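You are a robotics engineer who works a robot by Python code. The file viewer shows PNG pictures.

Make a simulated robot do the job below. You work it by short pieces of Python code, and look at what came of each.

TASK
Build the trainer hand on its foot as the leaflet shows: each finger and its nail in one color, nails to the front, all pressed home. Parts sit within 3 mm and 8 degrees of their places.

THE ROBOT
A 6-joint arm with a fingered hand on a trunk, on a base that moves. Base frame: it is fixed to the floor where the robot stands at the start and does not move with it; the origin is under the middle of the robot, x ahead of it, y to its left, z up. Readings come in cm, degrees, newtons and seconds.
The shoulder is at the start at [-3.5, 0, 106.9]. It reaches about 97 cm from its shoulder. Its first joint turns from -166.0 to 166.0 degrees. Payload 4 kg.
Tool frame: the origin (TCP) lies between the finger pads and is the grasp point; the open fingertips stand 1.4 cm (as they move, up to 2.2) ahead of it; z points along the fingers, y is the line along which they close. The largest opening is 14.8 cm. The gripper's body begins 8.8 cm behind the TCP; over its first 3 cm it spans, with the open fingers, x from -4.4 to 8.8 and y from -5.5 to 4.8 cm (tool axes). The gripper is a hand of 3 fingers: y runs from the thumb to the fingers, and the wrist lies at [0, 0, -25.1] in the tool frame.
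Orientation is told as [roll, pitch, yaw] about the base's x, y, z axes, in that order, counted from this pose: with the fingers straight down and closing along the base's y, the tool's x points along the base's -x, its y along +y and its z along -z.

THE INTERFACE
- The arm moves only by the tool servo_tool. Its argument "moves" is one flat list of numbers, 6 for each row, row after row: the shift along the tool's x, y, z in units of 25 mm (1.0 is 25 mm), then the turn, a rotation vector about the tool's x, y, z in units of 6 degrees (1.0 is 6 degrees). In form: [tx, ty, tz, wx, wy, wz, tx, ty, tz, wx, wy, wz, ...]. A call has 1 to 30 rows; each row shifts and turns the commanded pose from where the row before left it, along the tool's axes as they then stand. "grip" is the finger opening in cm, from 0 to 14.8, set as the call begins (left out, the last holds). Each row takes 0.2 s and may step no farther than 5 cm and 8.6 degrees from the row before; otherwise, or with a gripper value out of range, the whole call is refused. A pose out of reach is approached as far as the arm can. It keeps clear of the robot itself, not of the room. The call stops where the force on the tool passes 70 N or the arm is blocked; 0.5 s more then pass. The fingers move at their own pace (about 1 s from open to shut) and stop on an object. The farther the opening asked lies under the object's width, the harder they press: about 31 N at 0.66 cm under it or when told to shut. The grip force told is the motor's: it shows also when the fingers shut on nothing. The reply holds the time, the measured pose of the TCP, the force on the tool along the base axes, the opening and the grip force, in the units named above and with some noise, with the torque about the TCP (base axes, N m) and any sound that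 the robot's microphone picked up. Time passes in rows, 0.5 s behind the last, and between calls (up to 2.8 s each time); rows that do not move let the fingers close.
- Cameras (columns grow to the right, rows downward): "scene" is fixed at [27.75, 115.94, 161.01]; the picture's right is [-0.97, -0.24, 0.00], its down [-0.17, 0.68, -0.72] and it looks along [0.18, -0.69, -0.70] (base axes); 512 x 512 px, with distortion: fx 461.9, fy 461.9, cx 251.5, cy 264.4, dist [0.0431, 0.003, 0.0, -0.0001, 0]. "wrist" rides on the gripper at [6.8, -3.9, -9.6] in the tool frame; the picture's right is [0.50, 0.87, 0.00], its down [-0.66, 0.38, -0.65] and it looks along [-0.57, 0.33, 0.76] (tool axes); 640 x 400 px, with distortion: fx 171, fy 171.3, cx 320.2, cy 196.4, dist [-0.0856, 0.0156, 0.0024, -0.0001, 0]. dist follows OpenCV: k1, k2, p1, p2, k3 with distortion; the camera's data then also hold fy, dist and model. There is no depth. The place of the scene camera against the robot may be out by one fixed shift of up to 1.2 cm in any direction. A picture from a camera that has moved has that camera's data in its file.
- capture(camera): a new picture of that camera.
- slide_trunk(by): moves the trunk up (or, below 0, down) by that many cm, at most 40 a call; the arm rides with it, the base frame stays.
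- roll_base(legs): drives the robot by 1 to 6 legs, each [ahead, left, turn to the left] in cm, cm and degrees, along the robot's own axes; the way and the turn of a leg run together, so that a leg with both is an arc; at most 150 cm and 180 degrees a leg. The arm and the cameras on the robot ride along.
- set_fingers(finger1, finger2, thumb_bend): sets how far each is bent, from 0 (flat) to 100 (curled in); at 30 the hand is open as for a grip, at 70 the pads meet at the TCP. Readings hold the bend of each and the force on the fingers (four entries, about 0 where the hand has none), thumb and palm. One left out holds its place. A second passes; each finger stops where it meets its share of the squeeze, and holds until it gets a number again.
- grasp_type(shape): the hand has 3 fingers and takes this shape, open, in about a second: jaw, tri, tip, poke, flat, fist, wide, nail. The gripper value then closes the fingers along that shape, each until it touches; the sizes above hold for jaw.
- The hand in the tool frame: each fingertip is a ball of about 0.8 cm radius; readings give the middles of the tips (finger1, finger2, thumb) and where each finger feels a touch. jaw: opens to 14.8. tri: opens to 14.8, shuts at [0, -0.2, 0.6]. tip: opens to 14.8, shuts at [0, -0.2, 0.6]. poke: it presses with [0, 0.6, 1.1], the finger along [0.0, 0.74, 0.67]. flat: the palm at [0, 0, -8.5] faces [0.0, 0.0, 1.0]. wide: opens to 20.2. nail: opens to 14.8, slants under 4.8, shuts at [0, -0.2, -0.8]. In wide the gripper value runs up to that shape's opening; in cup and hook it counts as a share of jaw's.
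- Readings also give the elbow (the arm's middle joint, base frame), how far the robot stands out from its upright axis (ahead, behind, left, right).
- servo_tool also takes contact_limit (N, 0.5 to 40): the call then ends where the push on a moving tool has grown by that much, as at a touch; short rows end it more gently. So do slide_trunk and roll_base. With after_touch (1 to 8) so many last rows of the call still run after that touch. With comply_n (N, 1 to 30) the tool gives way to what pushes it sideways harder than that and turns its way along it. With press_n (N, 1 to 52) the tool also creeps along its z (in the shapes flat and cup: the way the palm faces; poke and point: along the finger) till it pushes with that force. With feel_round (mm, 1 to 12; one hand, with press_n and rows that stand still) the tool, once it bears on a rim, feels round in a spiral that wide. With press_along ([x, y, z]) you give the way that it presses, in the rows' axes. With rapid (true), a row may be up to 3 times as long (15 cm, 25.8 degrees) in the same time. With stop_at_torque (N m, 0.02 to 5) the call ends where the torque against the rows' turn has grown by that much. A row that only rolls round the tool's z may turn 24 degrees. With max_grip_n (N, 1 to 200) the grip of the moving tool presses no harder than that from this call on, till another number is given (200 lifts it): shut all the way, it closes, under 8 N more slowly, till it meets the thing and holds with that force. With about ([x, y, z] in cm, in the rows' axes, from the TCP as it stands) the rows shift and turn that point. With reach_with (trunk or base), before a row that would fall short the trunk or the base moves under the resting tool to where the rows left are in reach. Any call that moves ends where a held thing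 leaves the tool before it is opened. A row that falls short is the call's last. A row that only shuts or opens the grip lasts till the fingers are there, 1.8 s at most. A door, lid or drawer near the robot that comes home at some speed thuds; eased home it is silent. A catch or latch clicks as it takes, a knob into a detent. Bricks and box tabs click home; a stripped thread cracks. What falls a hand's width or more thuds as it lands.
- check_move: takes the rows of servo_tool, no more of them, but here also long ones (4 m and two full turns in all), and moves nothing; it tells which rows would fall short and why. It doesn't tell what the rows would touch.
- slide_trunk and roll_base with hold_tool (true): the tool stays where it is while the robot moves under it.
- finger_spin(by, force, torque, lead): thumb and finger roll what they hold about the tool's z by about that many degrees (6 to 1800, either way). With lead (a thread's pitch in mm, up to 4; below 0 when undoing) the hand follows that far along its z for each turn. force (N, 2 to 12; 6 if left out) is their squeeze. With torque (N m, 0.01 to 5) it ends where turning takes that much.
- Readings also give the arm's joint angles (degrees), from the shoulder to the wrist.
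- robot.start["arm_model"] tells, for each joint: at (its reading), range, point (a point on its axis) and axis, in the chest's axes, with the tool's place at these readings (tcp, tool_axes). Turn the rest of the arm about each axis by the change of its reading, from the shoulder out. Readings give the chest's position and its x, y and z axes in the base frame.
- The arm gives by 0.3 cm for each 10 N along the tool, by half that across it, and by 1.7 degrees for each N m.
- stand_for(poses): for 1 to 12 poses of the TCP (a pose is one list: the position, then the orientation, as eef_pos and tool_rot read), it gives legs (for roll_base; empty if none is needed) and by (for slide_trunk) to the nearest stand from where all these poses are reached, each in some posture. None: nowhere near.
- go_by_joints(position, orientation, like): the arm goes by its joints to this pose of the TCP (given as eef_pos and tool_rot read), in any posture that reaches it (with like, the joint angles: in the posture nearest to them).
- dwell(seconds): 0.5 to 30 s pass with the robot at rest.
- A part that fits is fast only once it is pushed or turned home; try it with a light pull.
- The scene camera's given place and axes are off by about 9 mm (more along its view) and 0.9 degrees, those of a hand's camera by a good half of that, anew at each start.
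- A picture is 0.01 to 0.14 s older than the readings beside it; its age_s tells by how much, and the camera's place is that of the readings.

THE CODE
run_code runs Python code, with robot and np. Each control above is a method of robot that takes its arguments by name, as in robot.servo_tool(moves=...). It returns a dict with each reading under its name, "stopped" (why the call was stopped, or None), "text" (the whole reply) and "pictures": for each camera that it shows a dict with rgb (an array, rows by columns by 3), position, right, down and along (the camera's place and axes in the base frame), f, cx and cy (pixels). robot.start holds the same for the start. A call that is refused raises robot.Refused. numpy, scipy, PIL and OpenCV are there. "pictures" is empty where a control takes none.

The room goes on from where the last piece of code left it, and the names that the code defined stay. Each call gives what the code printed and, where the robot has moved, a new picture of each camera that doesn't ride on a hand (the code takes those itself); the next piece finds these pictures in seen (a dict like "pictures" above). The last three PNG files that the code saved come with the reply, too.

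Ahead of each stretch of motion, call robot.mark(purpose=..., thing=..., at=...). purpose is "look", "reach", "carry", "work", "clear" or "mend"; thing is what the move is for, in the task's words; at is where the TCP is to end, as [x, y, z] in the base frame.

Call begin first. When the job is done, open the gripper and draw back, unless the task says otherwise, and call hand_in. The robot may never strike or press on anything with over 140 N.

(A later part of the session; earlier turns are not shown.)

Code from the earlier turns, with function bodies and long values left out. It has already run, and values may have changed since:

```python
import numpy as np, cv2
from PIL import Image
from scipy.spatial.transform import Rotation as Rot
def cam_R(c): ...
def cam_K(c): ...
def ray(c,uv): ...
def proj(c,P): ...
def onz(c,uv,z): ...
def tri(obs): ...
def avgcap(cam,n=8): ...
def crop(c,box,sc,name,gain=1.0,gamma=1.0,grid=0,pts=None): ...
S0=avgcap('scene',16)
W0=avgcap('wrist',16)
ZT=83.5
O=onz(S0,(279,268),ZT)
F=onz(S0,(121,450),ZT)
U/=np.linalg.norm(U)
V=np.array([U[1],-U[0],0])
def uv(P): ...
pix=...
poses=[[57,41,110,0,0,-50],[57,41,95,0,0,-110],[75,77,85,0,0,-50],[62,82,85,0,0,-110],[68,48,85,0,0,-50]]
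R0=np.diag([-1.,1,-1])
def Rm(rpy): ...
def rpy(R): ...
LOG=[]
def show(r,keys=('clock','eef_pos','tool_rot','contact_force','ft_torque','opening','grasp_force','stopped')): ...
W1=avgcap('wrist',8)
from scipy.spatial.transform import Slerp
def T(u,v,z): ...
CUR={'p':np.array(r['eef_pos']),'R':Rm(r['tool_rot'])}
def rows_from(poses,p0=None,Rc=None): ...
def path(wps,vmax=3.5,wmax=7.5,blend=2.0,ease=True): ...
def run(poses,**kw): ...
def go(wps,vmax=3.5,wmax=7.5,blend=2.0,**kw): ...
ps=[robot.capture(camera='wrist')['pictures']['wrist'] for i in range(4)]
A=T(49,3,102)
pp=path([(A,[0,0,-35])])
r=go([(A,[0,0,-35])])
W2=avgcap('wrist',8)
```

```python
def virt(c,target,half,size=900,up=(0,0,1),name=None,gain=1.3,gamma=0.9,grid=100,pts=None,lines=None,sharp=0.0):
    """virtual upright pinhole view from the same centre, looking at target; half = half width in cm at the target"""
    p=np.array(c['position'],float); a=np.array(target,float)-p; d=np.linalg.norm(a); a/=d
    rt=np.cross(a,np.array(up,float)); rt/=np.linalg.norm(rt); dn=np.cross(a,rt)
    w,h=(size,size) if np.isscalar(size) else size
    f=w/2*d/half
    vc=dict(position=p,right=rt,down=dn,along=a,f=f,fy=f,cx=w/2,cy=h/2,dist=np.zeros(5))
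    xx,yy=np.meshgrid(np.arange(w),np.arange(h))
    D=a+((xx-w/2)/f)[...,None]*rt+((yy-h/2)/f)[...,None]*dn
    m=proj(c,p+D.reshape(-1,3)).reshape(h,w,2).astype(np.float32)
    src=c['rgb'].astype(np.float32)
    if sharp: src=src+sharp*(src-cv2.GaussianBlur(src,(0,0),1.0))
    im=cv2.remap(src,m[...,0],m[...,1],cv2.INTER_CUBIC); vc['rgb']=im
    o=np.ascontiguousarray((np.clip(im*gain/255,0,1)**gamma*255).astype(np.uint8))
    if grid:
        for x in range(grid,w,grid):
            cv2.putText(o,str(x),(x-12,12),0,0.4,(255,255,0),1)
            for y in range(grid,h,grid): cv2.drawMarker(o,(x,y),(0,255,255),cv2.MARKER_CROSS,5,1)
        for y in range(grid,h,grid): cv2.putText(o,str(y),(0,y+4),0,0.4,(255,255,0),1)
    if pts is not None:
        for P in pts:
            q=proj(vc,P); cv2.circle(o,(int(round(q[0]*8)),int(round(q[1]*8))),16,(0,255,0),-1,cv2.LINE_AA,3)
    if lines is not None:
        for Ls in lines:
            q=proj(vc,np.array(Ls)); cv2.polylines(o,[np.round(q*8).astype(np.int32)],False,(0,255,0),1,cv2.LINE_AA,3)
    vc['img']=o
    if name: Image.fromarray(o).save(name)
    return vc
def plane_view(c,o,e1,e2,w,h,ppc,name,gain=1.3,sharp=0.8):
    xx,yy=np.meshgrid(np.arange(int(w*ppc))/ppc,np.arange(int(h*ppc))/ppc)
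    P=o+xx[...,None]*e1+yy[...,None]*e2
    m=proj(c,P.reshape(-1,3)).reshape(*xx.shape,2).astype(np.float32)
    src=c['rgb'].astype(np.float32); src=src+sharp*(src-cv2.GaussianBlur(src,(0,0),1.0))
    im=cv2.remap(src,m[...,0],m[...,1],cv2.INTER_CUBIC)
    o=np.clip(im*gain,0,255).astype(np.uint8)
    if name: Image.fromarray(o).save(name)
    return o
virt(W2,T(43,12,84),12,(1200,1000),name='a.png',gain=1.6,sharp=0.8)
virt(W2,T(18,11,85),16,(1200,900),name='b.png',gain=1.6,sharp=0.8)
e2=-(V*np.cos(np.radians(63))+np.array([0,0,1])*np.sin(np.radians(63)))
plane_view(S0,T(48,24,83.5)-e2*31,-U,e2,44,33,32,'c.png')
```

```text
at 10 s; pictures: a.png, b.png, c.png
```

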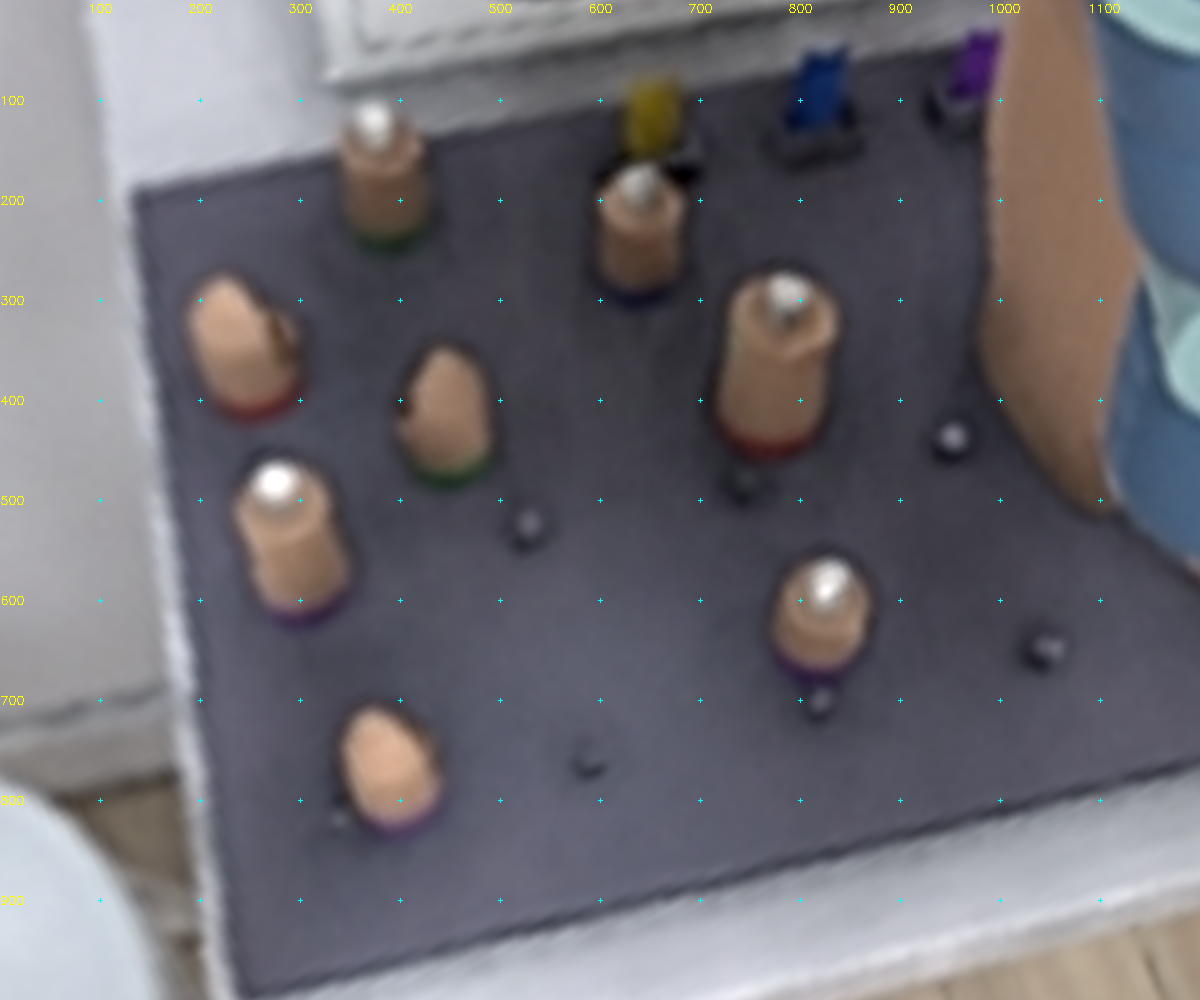

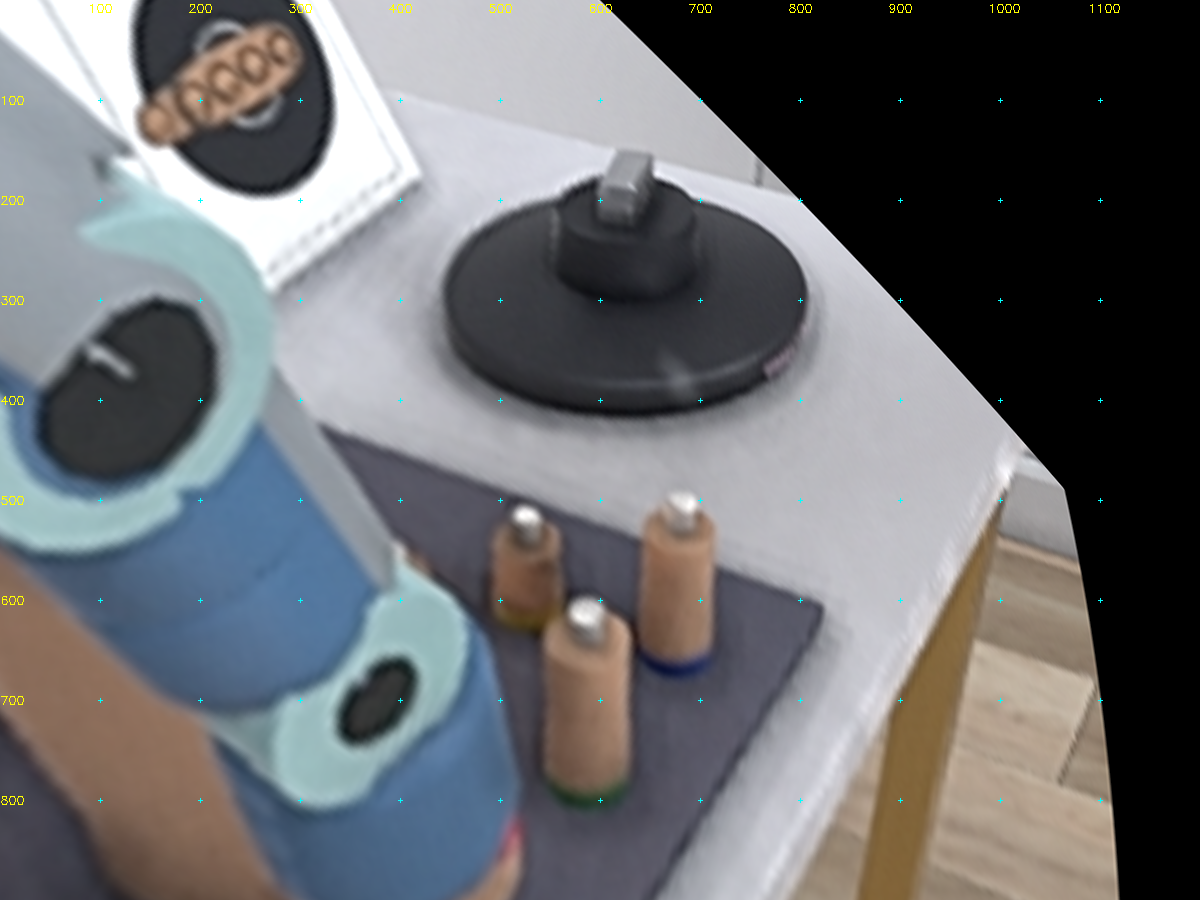

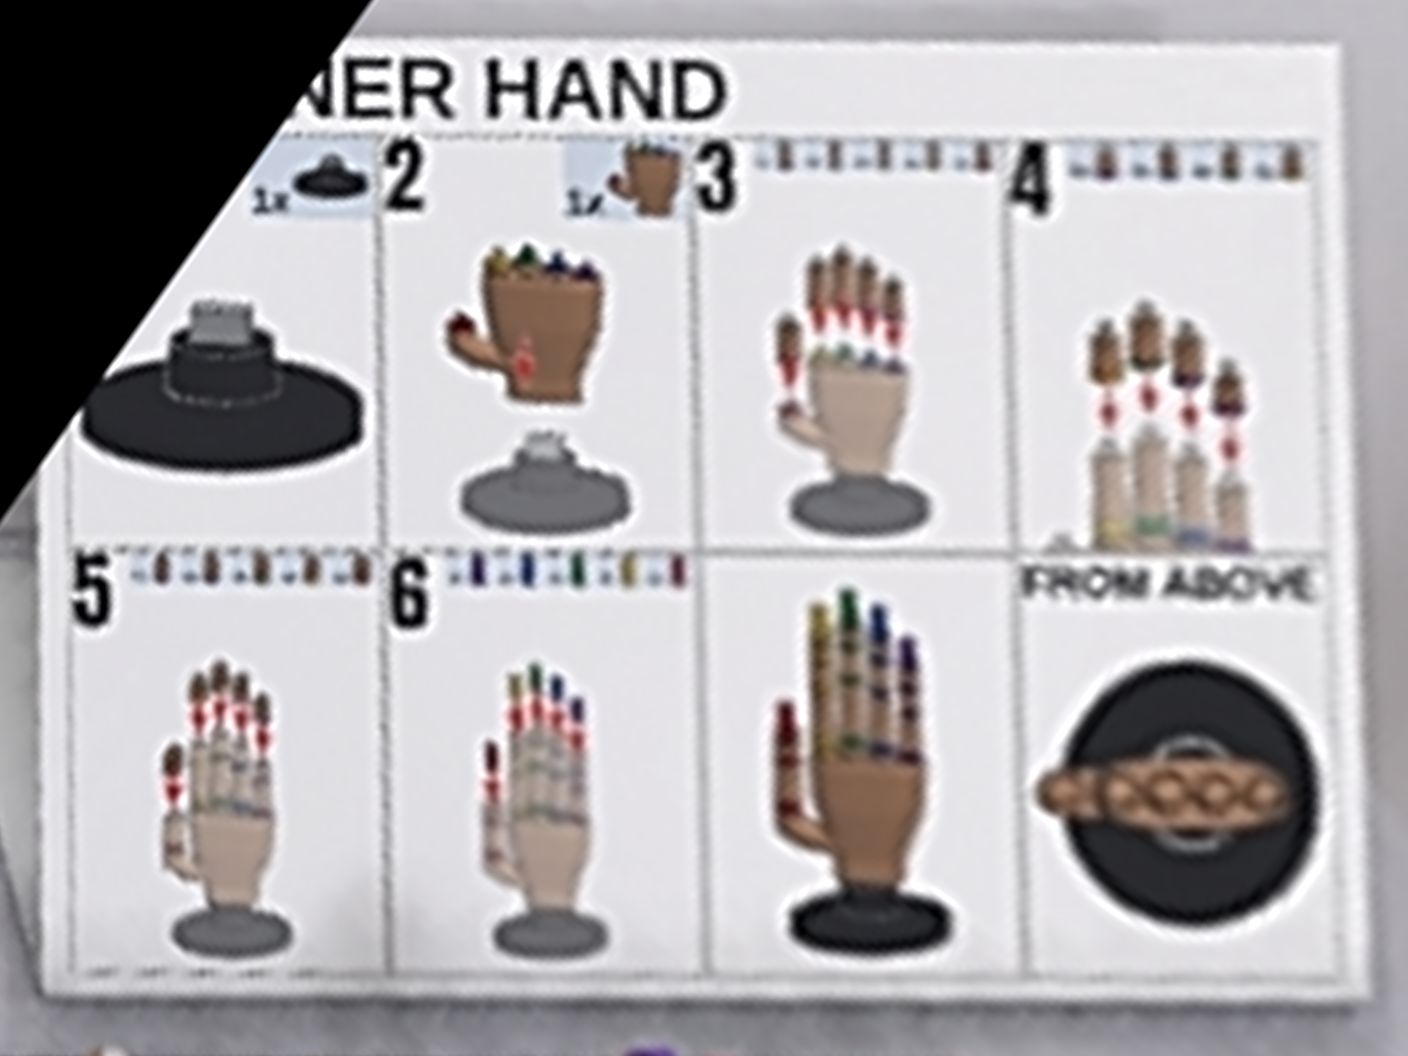

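```python
# nominal mount of the wrist camera in the tool frame
Ms=[]
for c,rr in [(W0,robot.start),(W1,LOG[0]),(W2,LOG[1])]:
    R=Rm(rr['tool_rot']); t=R.T@(c['position']-np.array(rr['eef_pos'])); Rc=R.T@cam_R(c); Ms.append((t,Rc)); print(np.round(t,3),np.round(Rc.T.ravel(),4))
tN=np.mean([m[0] for m in Ms],0); RN=Rot.from_matrix([m[1] for m in Ms]).mean().as_matrix()
def fake(p,R,base=W2):
    c={k:base[k] for k in('f','fy','cx','cy','dist')}; Rc=R@RN
    c.update(position=p+R@tN,right=Rc[:,0],down=Rc[:,1],along=Rc[:,2]); return c
pts={'pP':T(34.2,13.1,94),'pY':T(33.3,7,94),'pR':T(32.4,5,88),'base':T(33,10.6,83.5),'ten':T(9.5,13,88.5),'nailY':T(39.8,19.4,85),'tipG':T(46,12.8,85),'tipB':T(21,19,85)}
for u,v,z,y in [(41,8,100,-28),(38,6,100,-28),(36,6,100,-25),(34,7,100,-22),(33,10.5,100,-19),(33,10.5,96,-19)]:
    c=fake(T(u,v,z),Rm([0,0,y])); print((u,v,z,y),{k:tuple(np.round(proj(c,P)).astype(int).tolist()) for k,P in pts.items()})
```

```text
[ 6.737 -3.808 -9.66 ] [ 4.977e-01  8.674e-01  3.000e-04 -6.548e-01  3.760e-01 -6.556e-01
 -5.688e-01  3.261e-01  7.551e-01]
[ 6.703 -3.667 -9.636] [ 0.5004  0.8658  0.0017 -0.6547  0.3796 -0.6536 -0.5666  0.326   0.7568]
[ 6.656 -3.802 -9.705] [ 5.010e-01  8.655e-01 -3.000e-04 -6.534e-01  3.780e-01 -6.559e-01
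 -5.676e-01  3.288e-01  7.548e-01]
(41, 8, 100, -28) {'pP': (245, 172), 'pY': (242, 114), 'pR': (255, 78), 'base': (263, 117), 'ten': (29, 76), 'nailY': (291, 182), 'tipG': (338, 162), 'tipB': (179, 147)}
(38, 6, 100, -28) {'pP': (269, 192), 'pY': (271, 145), 'pR': (278, 106), 'base': (280, 136), 'ten': (84, 110), 'nailY': (303, 194), 'tipG': (349, 177), 'tipB': (199, 162)}
(36, 6, 100, -25) {'pP': (282, 195), 'pY': (290, 150), 'pR': (295, 111), 'base': (291, 139), 'ten': (95, 103), 'nailY': (309, 197), 'tipG': (355, 182), 'tipB': (206, 161)}
(34, 7, 100, -22) {'pP': (298, 194), 'pY': (313, 149), 'pR': (315, 110), 'base': (304, 138), 'ten': (105, 89), 'nailY': (317, 196), 'tipG': (364, 183), 'tipB': (215, 155)}
(33, 10.5, 100, -19) {'pP': (317, 175), 'pY': (342, 122), 'pR': (340, 86), 'base': (319, 120), 'ten': (99, 41), 'nailY': (328, 186), 'tipG': (378, 174), 'tipB': (222, 134)}
(33, 10.5, 96, -19) {'pP': (316, 200), 'pY': (347, 140), 'pR': (344, 91), 'base': (319, 130), 'ten': (26, 26), 'nailY': (329, 200), 'tipG': (385, 188), 'tipB': (209, 146)}
at 10 s; pictures: none, as the robot has not moved
```

```python
B=T(36.5,6.5,100)
robot.mark(purpose='reach',thing='palm',at=list(B))
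r=go([(B,[0,0,-24])])
W3=avgcap('wrist',8)
crop(W3,(0,0,640,400),2,'a.png')
virt(W3,T(33,10,88),11,(1200,1100),name='b.png',gain=1.6,sharp=0.8)
virt(W3,T(16,11,85),13,(1200,900),name='c.png',gain=1.6,sharp=0.8)
```

```text
{'clock': 11.1, 'eef_pos': [58.56, 70.79, 100.09], 'tool_rot': [0.4, 0.0, -23.9], 'contact_force': [0.8, -0.1, 0.1], 'ft_torque': [0.03, 0.0, -0.03], 'opening': 14.79, 'grasp_force': 0.1, 'stopped': None}
  err [-0.04  0.05  0.09]
at 11 s; pictures: scene, a.png, b.png, c.png
```

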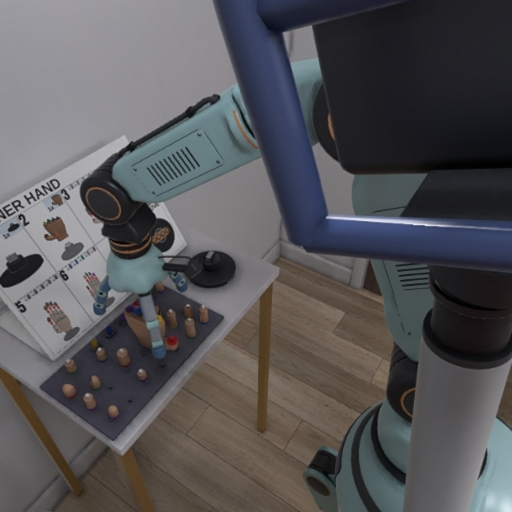

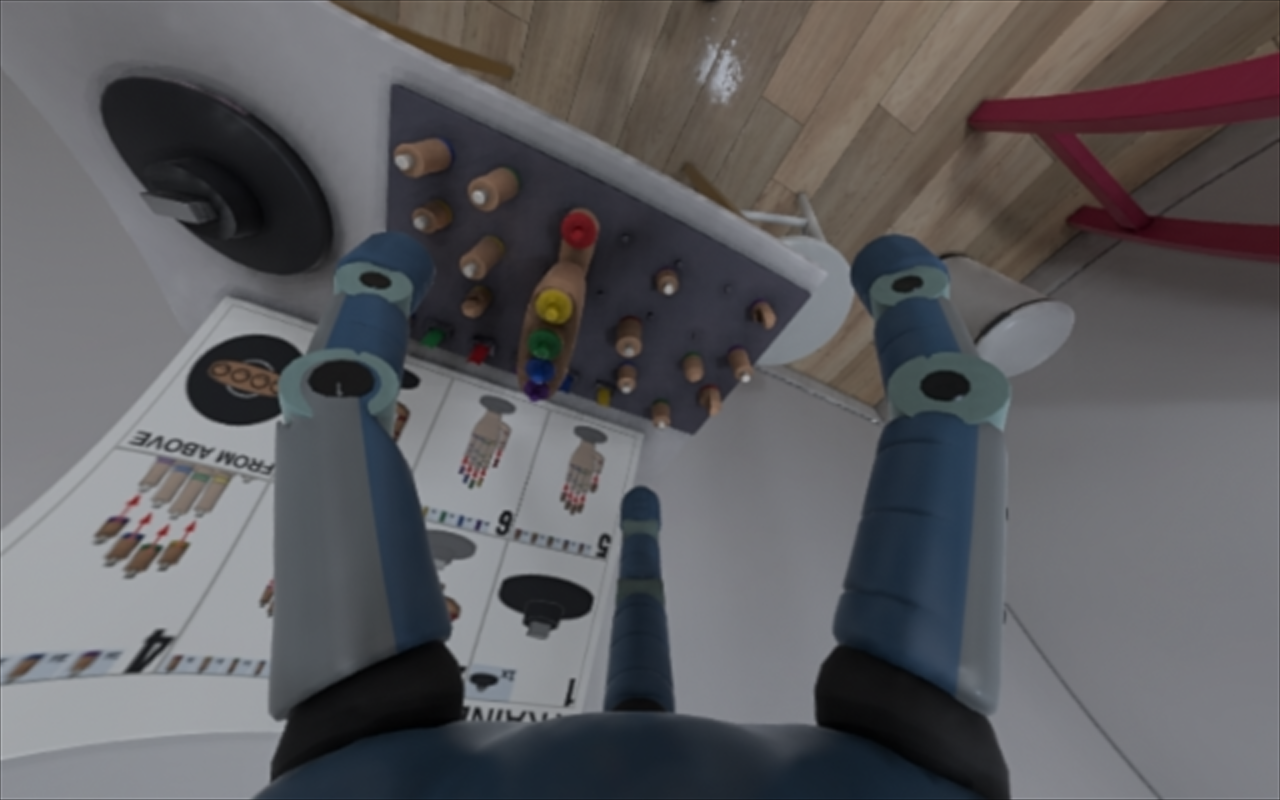

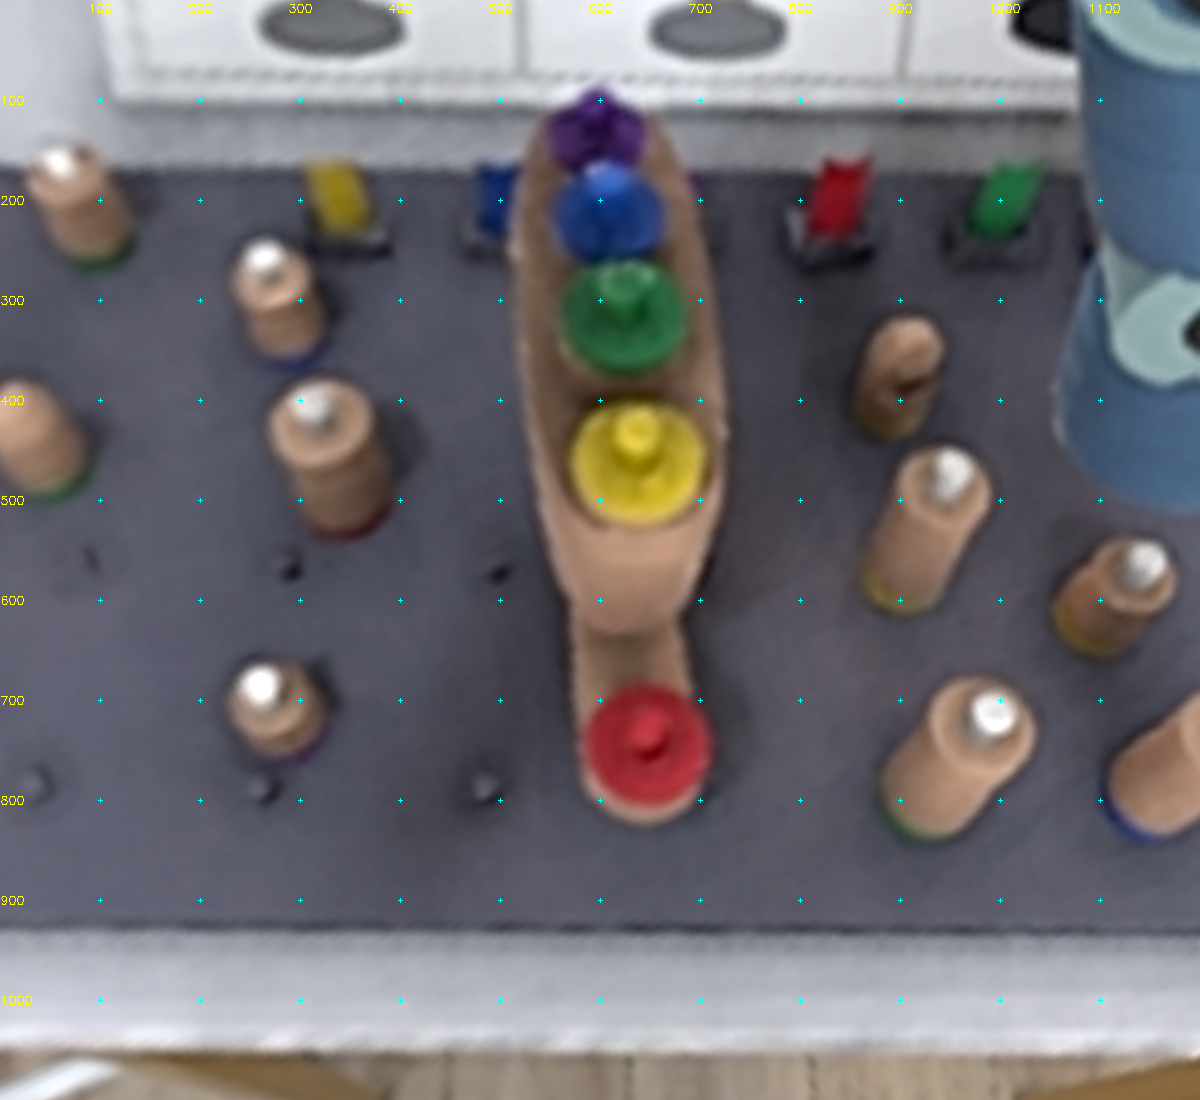

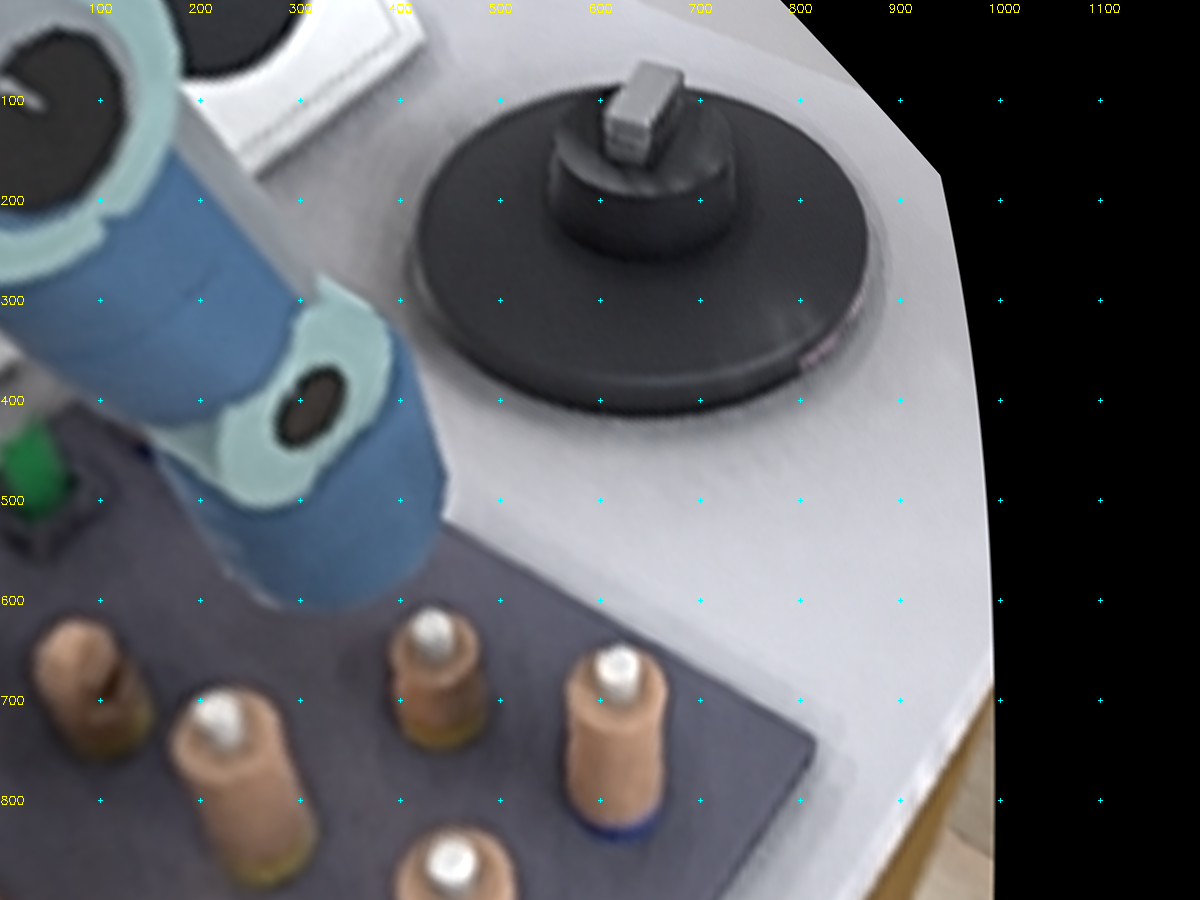

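```python
crop(W3,(180,30,420,230),6,'a.png',gain=1.7,grid=10)
crop(W2,(90,60,350,220),5.5,'b.png',gain=1.7,grid=10)
crop(W1,(40,120,260,270),6,'c.png',gain=1.7,grid=10)
```

```text
at 11 s; pictures: a.png, b.png, c.png
```

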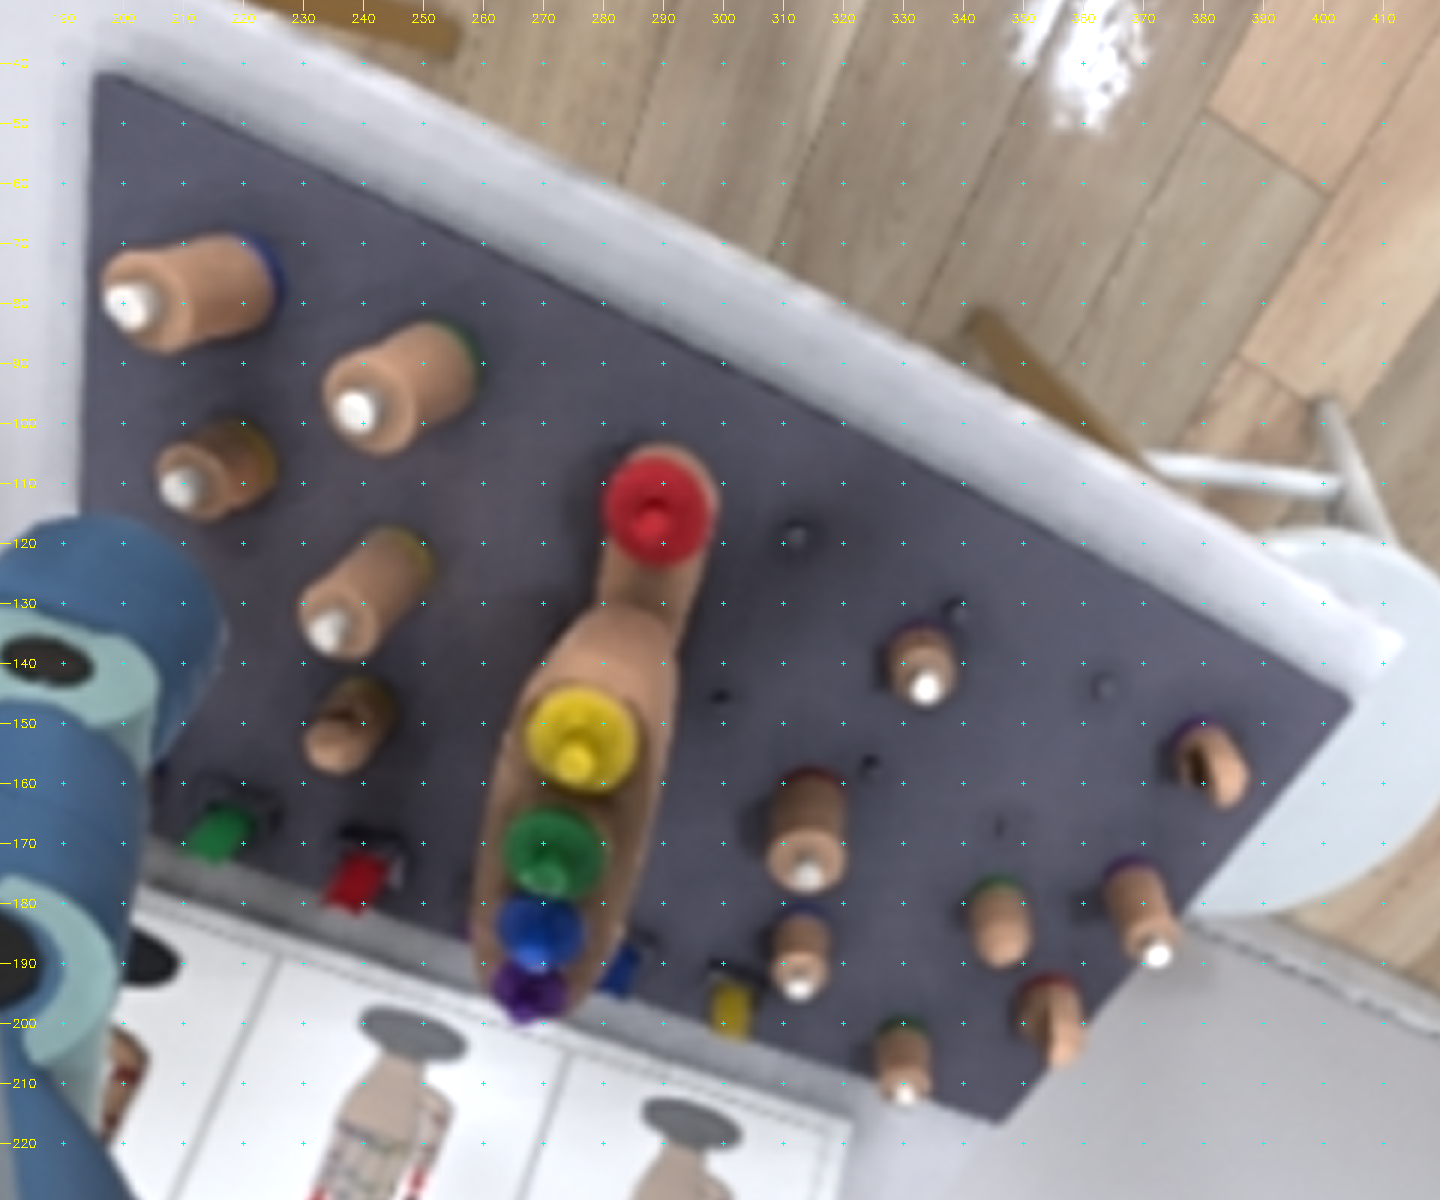

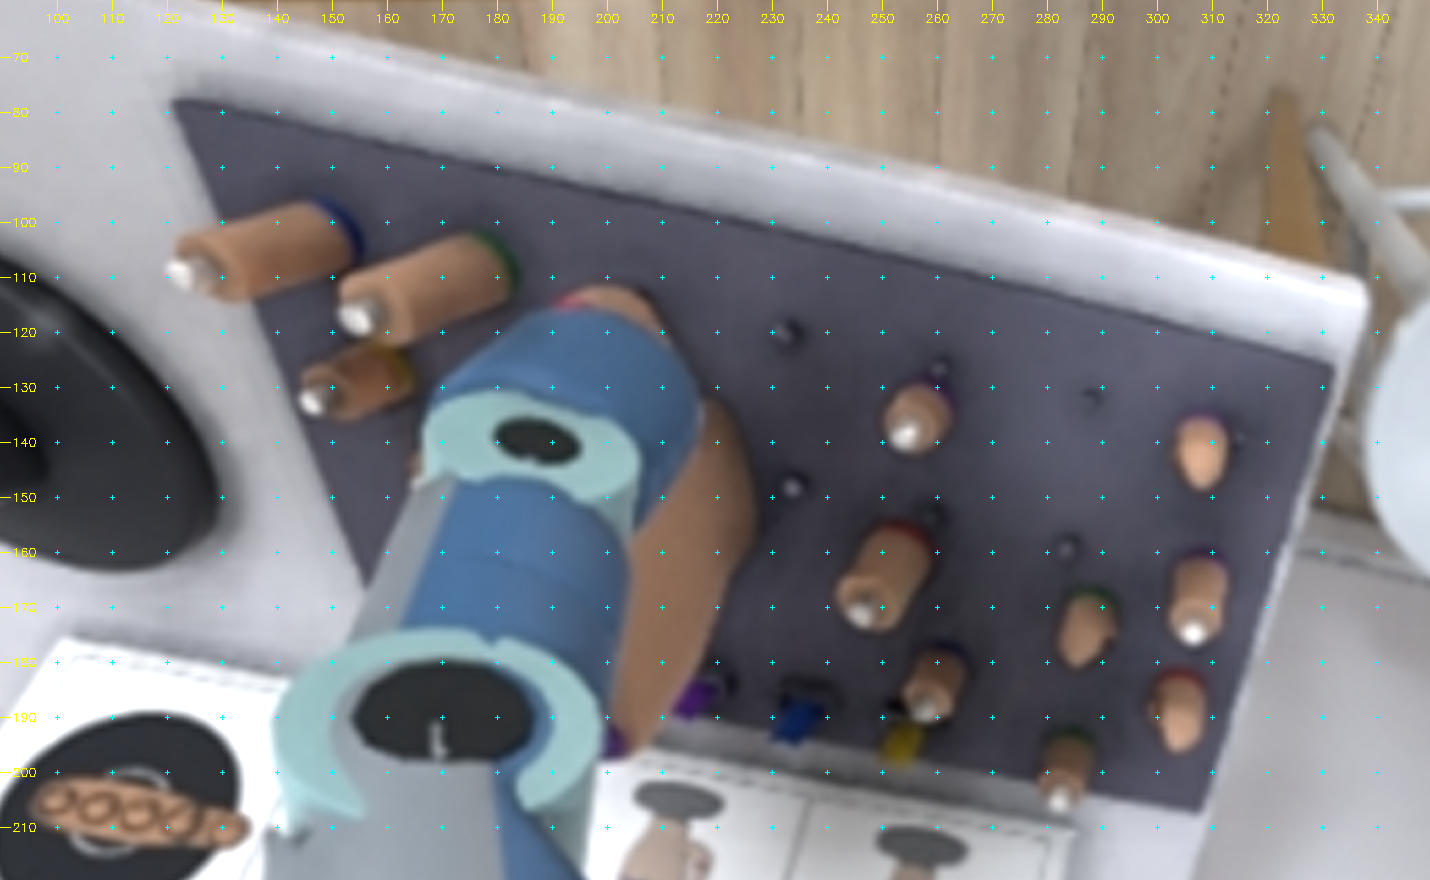

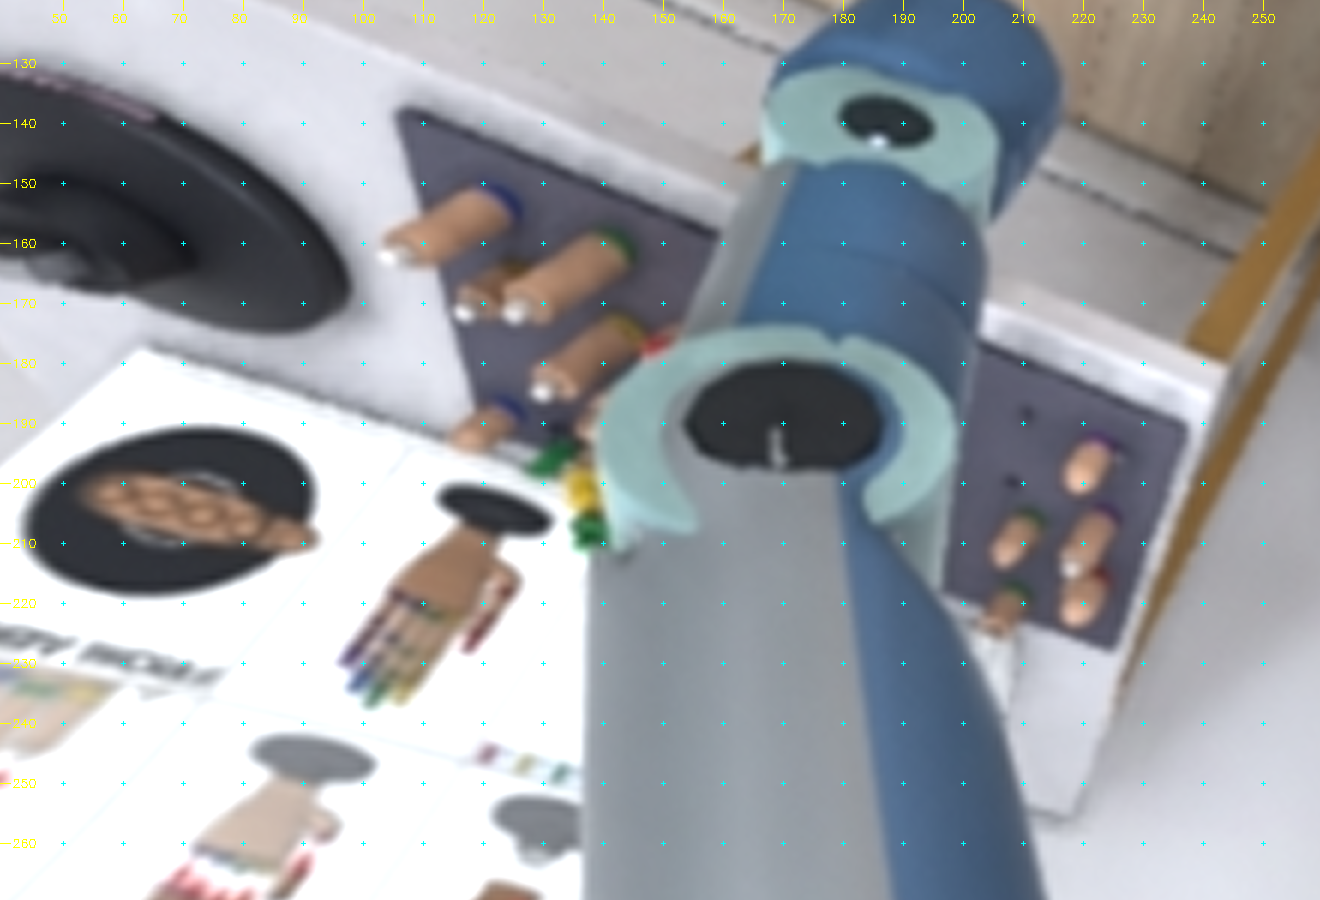

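```python
from scipy.optimize import least_squares
from scipy.sparse import lil_matrix
VIEWS={'S0':S0,'W0':W0,'W1':W1,'W2':W2,'W3':W3}
OBS={}
def add(view,box,sc,d,sig=0.4):
    for k,(X,Y) in d.items(): OBS.setdefault(k,{})[view]=(np.array([box[0]+(X+0.5)/sc-0.5,box[1]+(Y+0.5)/sc-0.5]),sig)
add('W3',(180,30),6,dict(m1=(95,71),m2=(1354,704),m3=(1000,1126),proB=(127,305),proG=(355,411),midY=(179,489),proY=(326,632),midP=(926,687),proR=(807,874),midB=(799,986),midG=(906,1093),proP=(1157,954),leafLL=(853,1122),pR=(658,510),pY=(581,739),pG=(554,852),pB=(540,929),pP=(530,987)))
add('W2',(90,60),5.5,dict(m1=(170,98),m2=(1336,367),m3=(1203,812),proB=(178,274),proG=(356,320),midY=(313,402),midP=(905,435),proR=(860,613),midB=(925,710),midG=(1060,801),proP=(1193,632),leafLR=(62,637),leafLL=(1076,826)))
add('W1',(40,120),6,dict(m1=(396,106),m2=(1188,425),m3=(1116,652),proB=(387,257),proG=(514,313),midY=(464,313),proY=(542,392),proP=(1071,568),leafLR=(140,347)))
add('S0',(30,270),6,dict(m1=(1165,283),m2=(500,1027),m3=(57,701),proB=(1040,218),proG=(956,297),midY=(947,213),proY=(842,244),midP=(664,603),proR=(548,484),midB=(418,476),midG=(228,545),proP=(344,752),leafLL=(140,548),pR=(854,424),pY=(764,297),pG=(705,262),pB=(650,247),pP=(597,232)))
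add('S0',(0,130),6,dict(leafLR=(1124,690),leafUR=(748,28)))
add('W0',(200,110),5,dict(m1=(558,668),m2=(790,818),leafLR=(232,692)),0.7)
CAL={'w':np.zeros(6),'s':np.zeros(6),'v':{}}
def corr(c,x,e=None):
    """x: shift (cm) and turn (deg) in the camera's own axes"""
    R=cam_R(c); p=c['position']+R@x[:3]; R=R@Rot.from_rotvec(x[3:],degrees=True).as_matrix()
    if e is not None: p=p+e[:3]; R=Rot.from_rotvec(e[3:],degrees=True).as_matrix()@R
    o=dict(c); o.update(position=p,right=R[:,0],down=R[:,1],along=R[:,2]); return o
def C(n):
    if isinstance(n,str):
        return corr(VIEWS[n],CAL['s']) if n[0]=='S' else corr(VIEWS[n],CAL['w'],CAL['v'].get(n))
    return corr(n,CAL['w'] if n['f']<300 else CAL['s'])
PT={}
def BA(sp=0.04,sr=0.08,extra=None,verbose=True):
    names=[k for k in OBS if len(OBS[k])>=2]; wv=[v for v in VIEWS if v[0]=='W' and any(v in OBS[k] for k in names)]
    allv=[v for v in VIEWS if any(v in OBS[k] for k in names)]
    P0=np.array([tri([(C(v),o[0]) for v,o in OBS[k].items()])[0] for k in names])
    idx={v:[i for i,k in enumerate(names) if v in OBS[k]] for v in allv}
    uvs={v:np.array([OBS[names[i]][v][0] for i in idx[v]]) for v in allv}; sg={v:np.array([OBS[names[i]][v][1] for i in idx[v]]) for v in allv}
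    n0=12+6*len(wv)
    def f(x):
        P=x[n0:].reshape(-1,3); out=[x[:3]/0.35,x[3:6]/0.35,x[6:9]/0.9,x[9:12]/0.6,(x[12:n0].reshape(-1,6)/np.array([sp]*3+[sr]*3)).ravel()]
        for v in allv:
            c=corr(VIEWS[v],x[6:12]) if v[0]=='S' else corr(VIEWS[v],x[:6],x[12+6*wv.index(v):18+6*wv.index(v)])
            e=((proj(c,P[idx[v]])-uvs[v])/sg[v][:,None]).ravel()
            out.append(np.sign(e)*np.sqrt(2*4*(np.sqrt(1+e*e/4)-1)))
        if extra: out.append(extra(x))
        return np.concatenate(out)
    x0=np.r_[CAL['w'],CAL['s'],np.concatenate([CAL['v'].get(v,np.zeros(6)) for v in wv]),P0.ravel()]
    s=least_squares(f,x0,method='trf',max_nfev=30); x=s.x
    CAL['w']=x[:6];CAL['s']=x[6:12]
    for i,v in enumerate(wv): CAL['v'][v]=x[12+6*i:18+6*i]
    for i,k in enumerate(names): PT[k]=x[n0+3*i:n0+3*i+3]
    cov=np.linalg.inv(s.jac.T@s.jac); sd=np.sqrt(np.diag(cov))
    if verbose:
        print('wrist',np.round(x[:6],3),'+-',np.round(sd[:6],3),' tool shift',np.round(RN@x[:3],3),'+-',np.round(np.sqrt(np.diag(RN@cov[:3,:3]@RN.T)),3)); print('scene',np.round(x[6:12],2))
        for v in allv:
            e=proj(C(v),np.array([PT[names[i]] for i in idx[v]]))-uvs[v]; print(v,len(e),'rms',np.round(np.sqrt((e**2).mean()),2),np.round(CAL['v'].get(v,np.zeros(6)),2))
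    return s
s=BA()
for k,P in PT.items(): print(k,np.round(P,2),uv(P))
```

```text
wrist [-0.086  0.097  0.089  0.041 -0.286 -0.286] +- [0.247 0.289 0.294 0.175 0.135 0.145]  tool shift [-0.157 -0.009  0.004] +- [0.25  0.245 0.33 ]
scene [-1.07 -0.1   0.17  0.54  0.11  0.28]
S0 19 rms 0.2 [0. 0. 0. 0. 0. 0.]
W0 3 rms 0.39 [-0.    0.   -0.01  0.    0.03  0.02]
W1 9 rms 0.21 [-0.   -0.    0.02 -0.04 -0.02 -0.02]
W2 13 rms 0.18 [-0.02 -0.01 -0.01  0.01  0.   -0.07]
W3 18 rms 0.25 [ 0.02  0.01 -0.    0.   -0.02  0.07]
m1 [50.57 54.12 82.86] [18.2  4.3 82.9]
m2 [61.48 85.41 82.79] [51.3  4.4 82.8]
m3 [79.75 78.97 82.98] [51.2 23.8 83. ]
proB [54.13 56.64 88.09] [21.7  6.9 88.1]
proG [55.72 60.78 88.27] [26.1  7.  88.3]
midY [58.05 55.63 86.18] [22.  10.9 86.2]
proY [60.44 59.15 87.82] [26.1 12.  87.8]
midP [61.35 72.86 85.73] [39.4  8.4 85.7]
proR [66.18 70.36 87.26] [38.6 13.8 87.3]
midB [70.94 70.5  86.19] [40.3 18.2 86.2]
midG [75.42 74.37 86.25] [45.4 21.2 86.3]
proP [67.91 80.49 87.03] [48.7 12.1 87. ]
leafLL [80.34 73.25 82.88] [46.  26.2 82.9]
pR [57.06 66.63 88.35] [32.1  6.4 88.4]
pY [59.73 65.96 93.19] [32.3  9.1 93.2]
pG [61.84 65.44 93.69] [32.5 11.3 93.7]
pB [64.05 64.9  93.22] [32.8 13.6 93.2]
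pP [66.2  64.35 92.64] [32.9 15.8 92.6]
leafLR [66.29 33.7  83.1 ] [ 4.  25.8 83.1]
at 11 s; pictures: none, as the robot has not moved
```

```python
def az(a): return np.array([np.cos(np.radians(a)),np.sin(np.radians(a)),0])
Z=np.array([0,0,1.])
def snap(name,n=8):
    VIEWS[name]=avgcap('wrist',n); VIEWS[name]['rd']={k:v for k,v in LOG[-1].items() if k!='pictures'}; VIEWS[name]['cmd']=(CUR['p'].copy(),CUR['R'].copy()); return C(name)
pc=np.mean([PT[k] for k in('pY','pG','pB','pP')],0)
d=PT['pP']-PT['pR']; a=np.degrees(np.arctan2(d[1],d[0])); print(pc,a)
G=pc+az(a+90)*0.58; G[2]=96.5
robot.mark(purpose='reach',thing='palm',at=[G[0],G[1],90])
r=go([(G,[0,0,a])],vmax=2.5,grip=8.0)
print(r['fingertips'],r['bend'])
c=snap('W4')
crop(c,(0,0,640,400),2,'a.png',gain=1.3)
crop(c,(180,30,460,240),5,'b.png',gain=1.7,grid=10)
```

```text
[62.95219407 65.16124861 93.18643829] -14.008511754293554
{'clock': 12.6, 'eef_pos': [63.12, 65.79, 96.55], 'tool_rot': [-0.2, 0.0, -14.2], 'contact_force': [0.0, -0.1, 0.1], 'ft_torque': [0.01, 0.0, 0.03], 'opening': 7.96, 'grasp_force': 0.1, 'stopped': None}
  err [0.03 0.07 0.05]
[[3.77, 2.26, 0.45], [-3.85, 2.22, 0.53], [-0.03, -5.13, 0.59]] [51.0, 51.0, 47.0]
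at 13 s; pictures: scene, a.png, b.png
```

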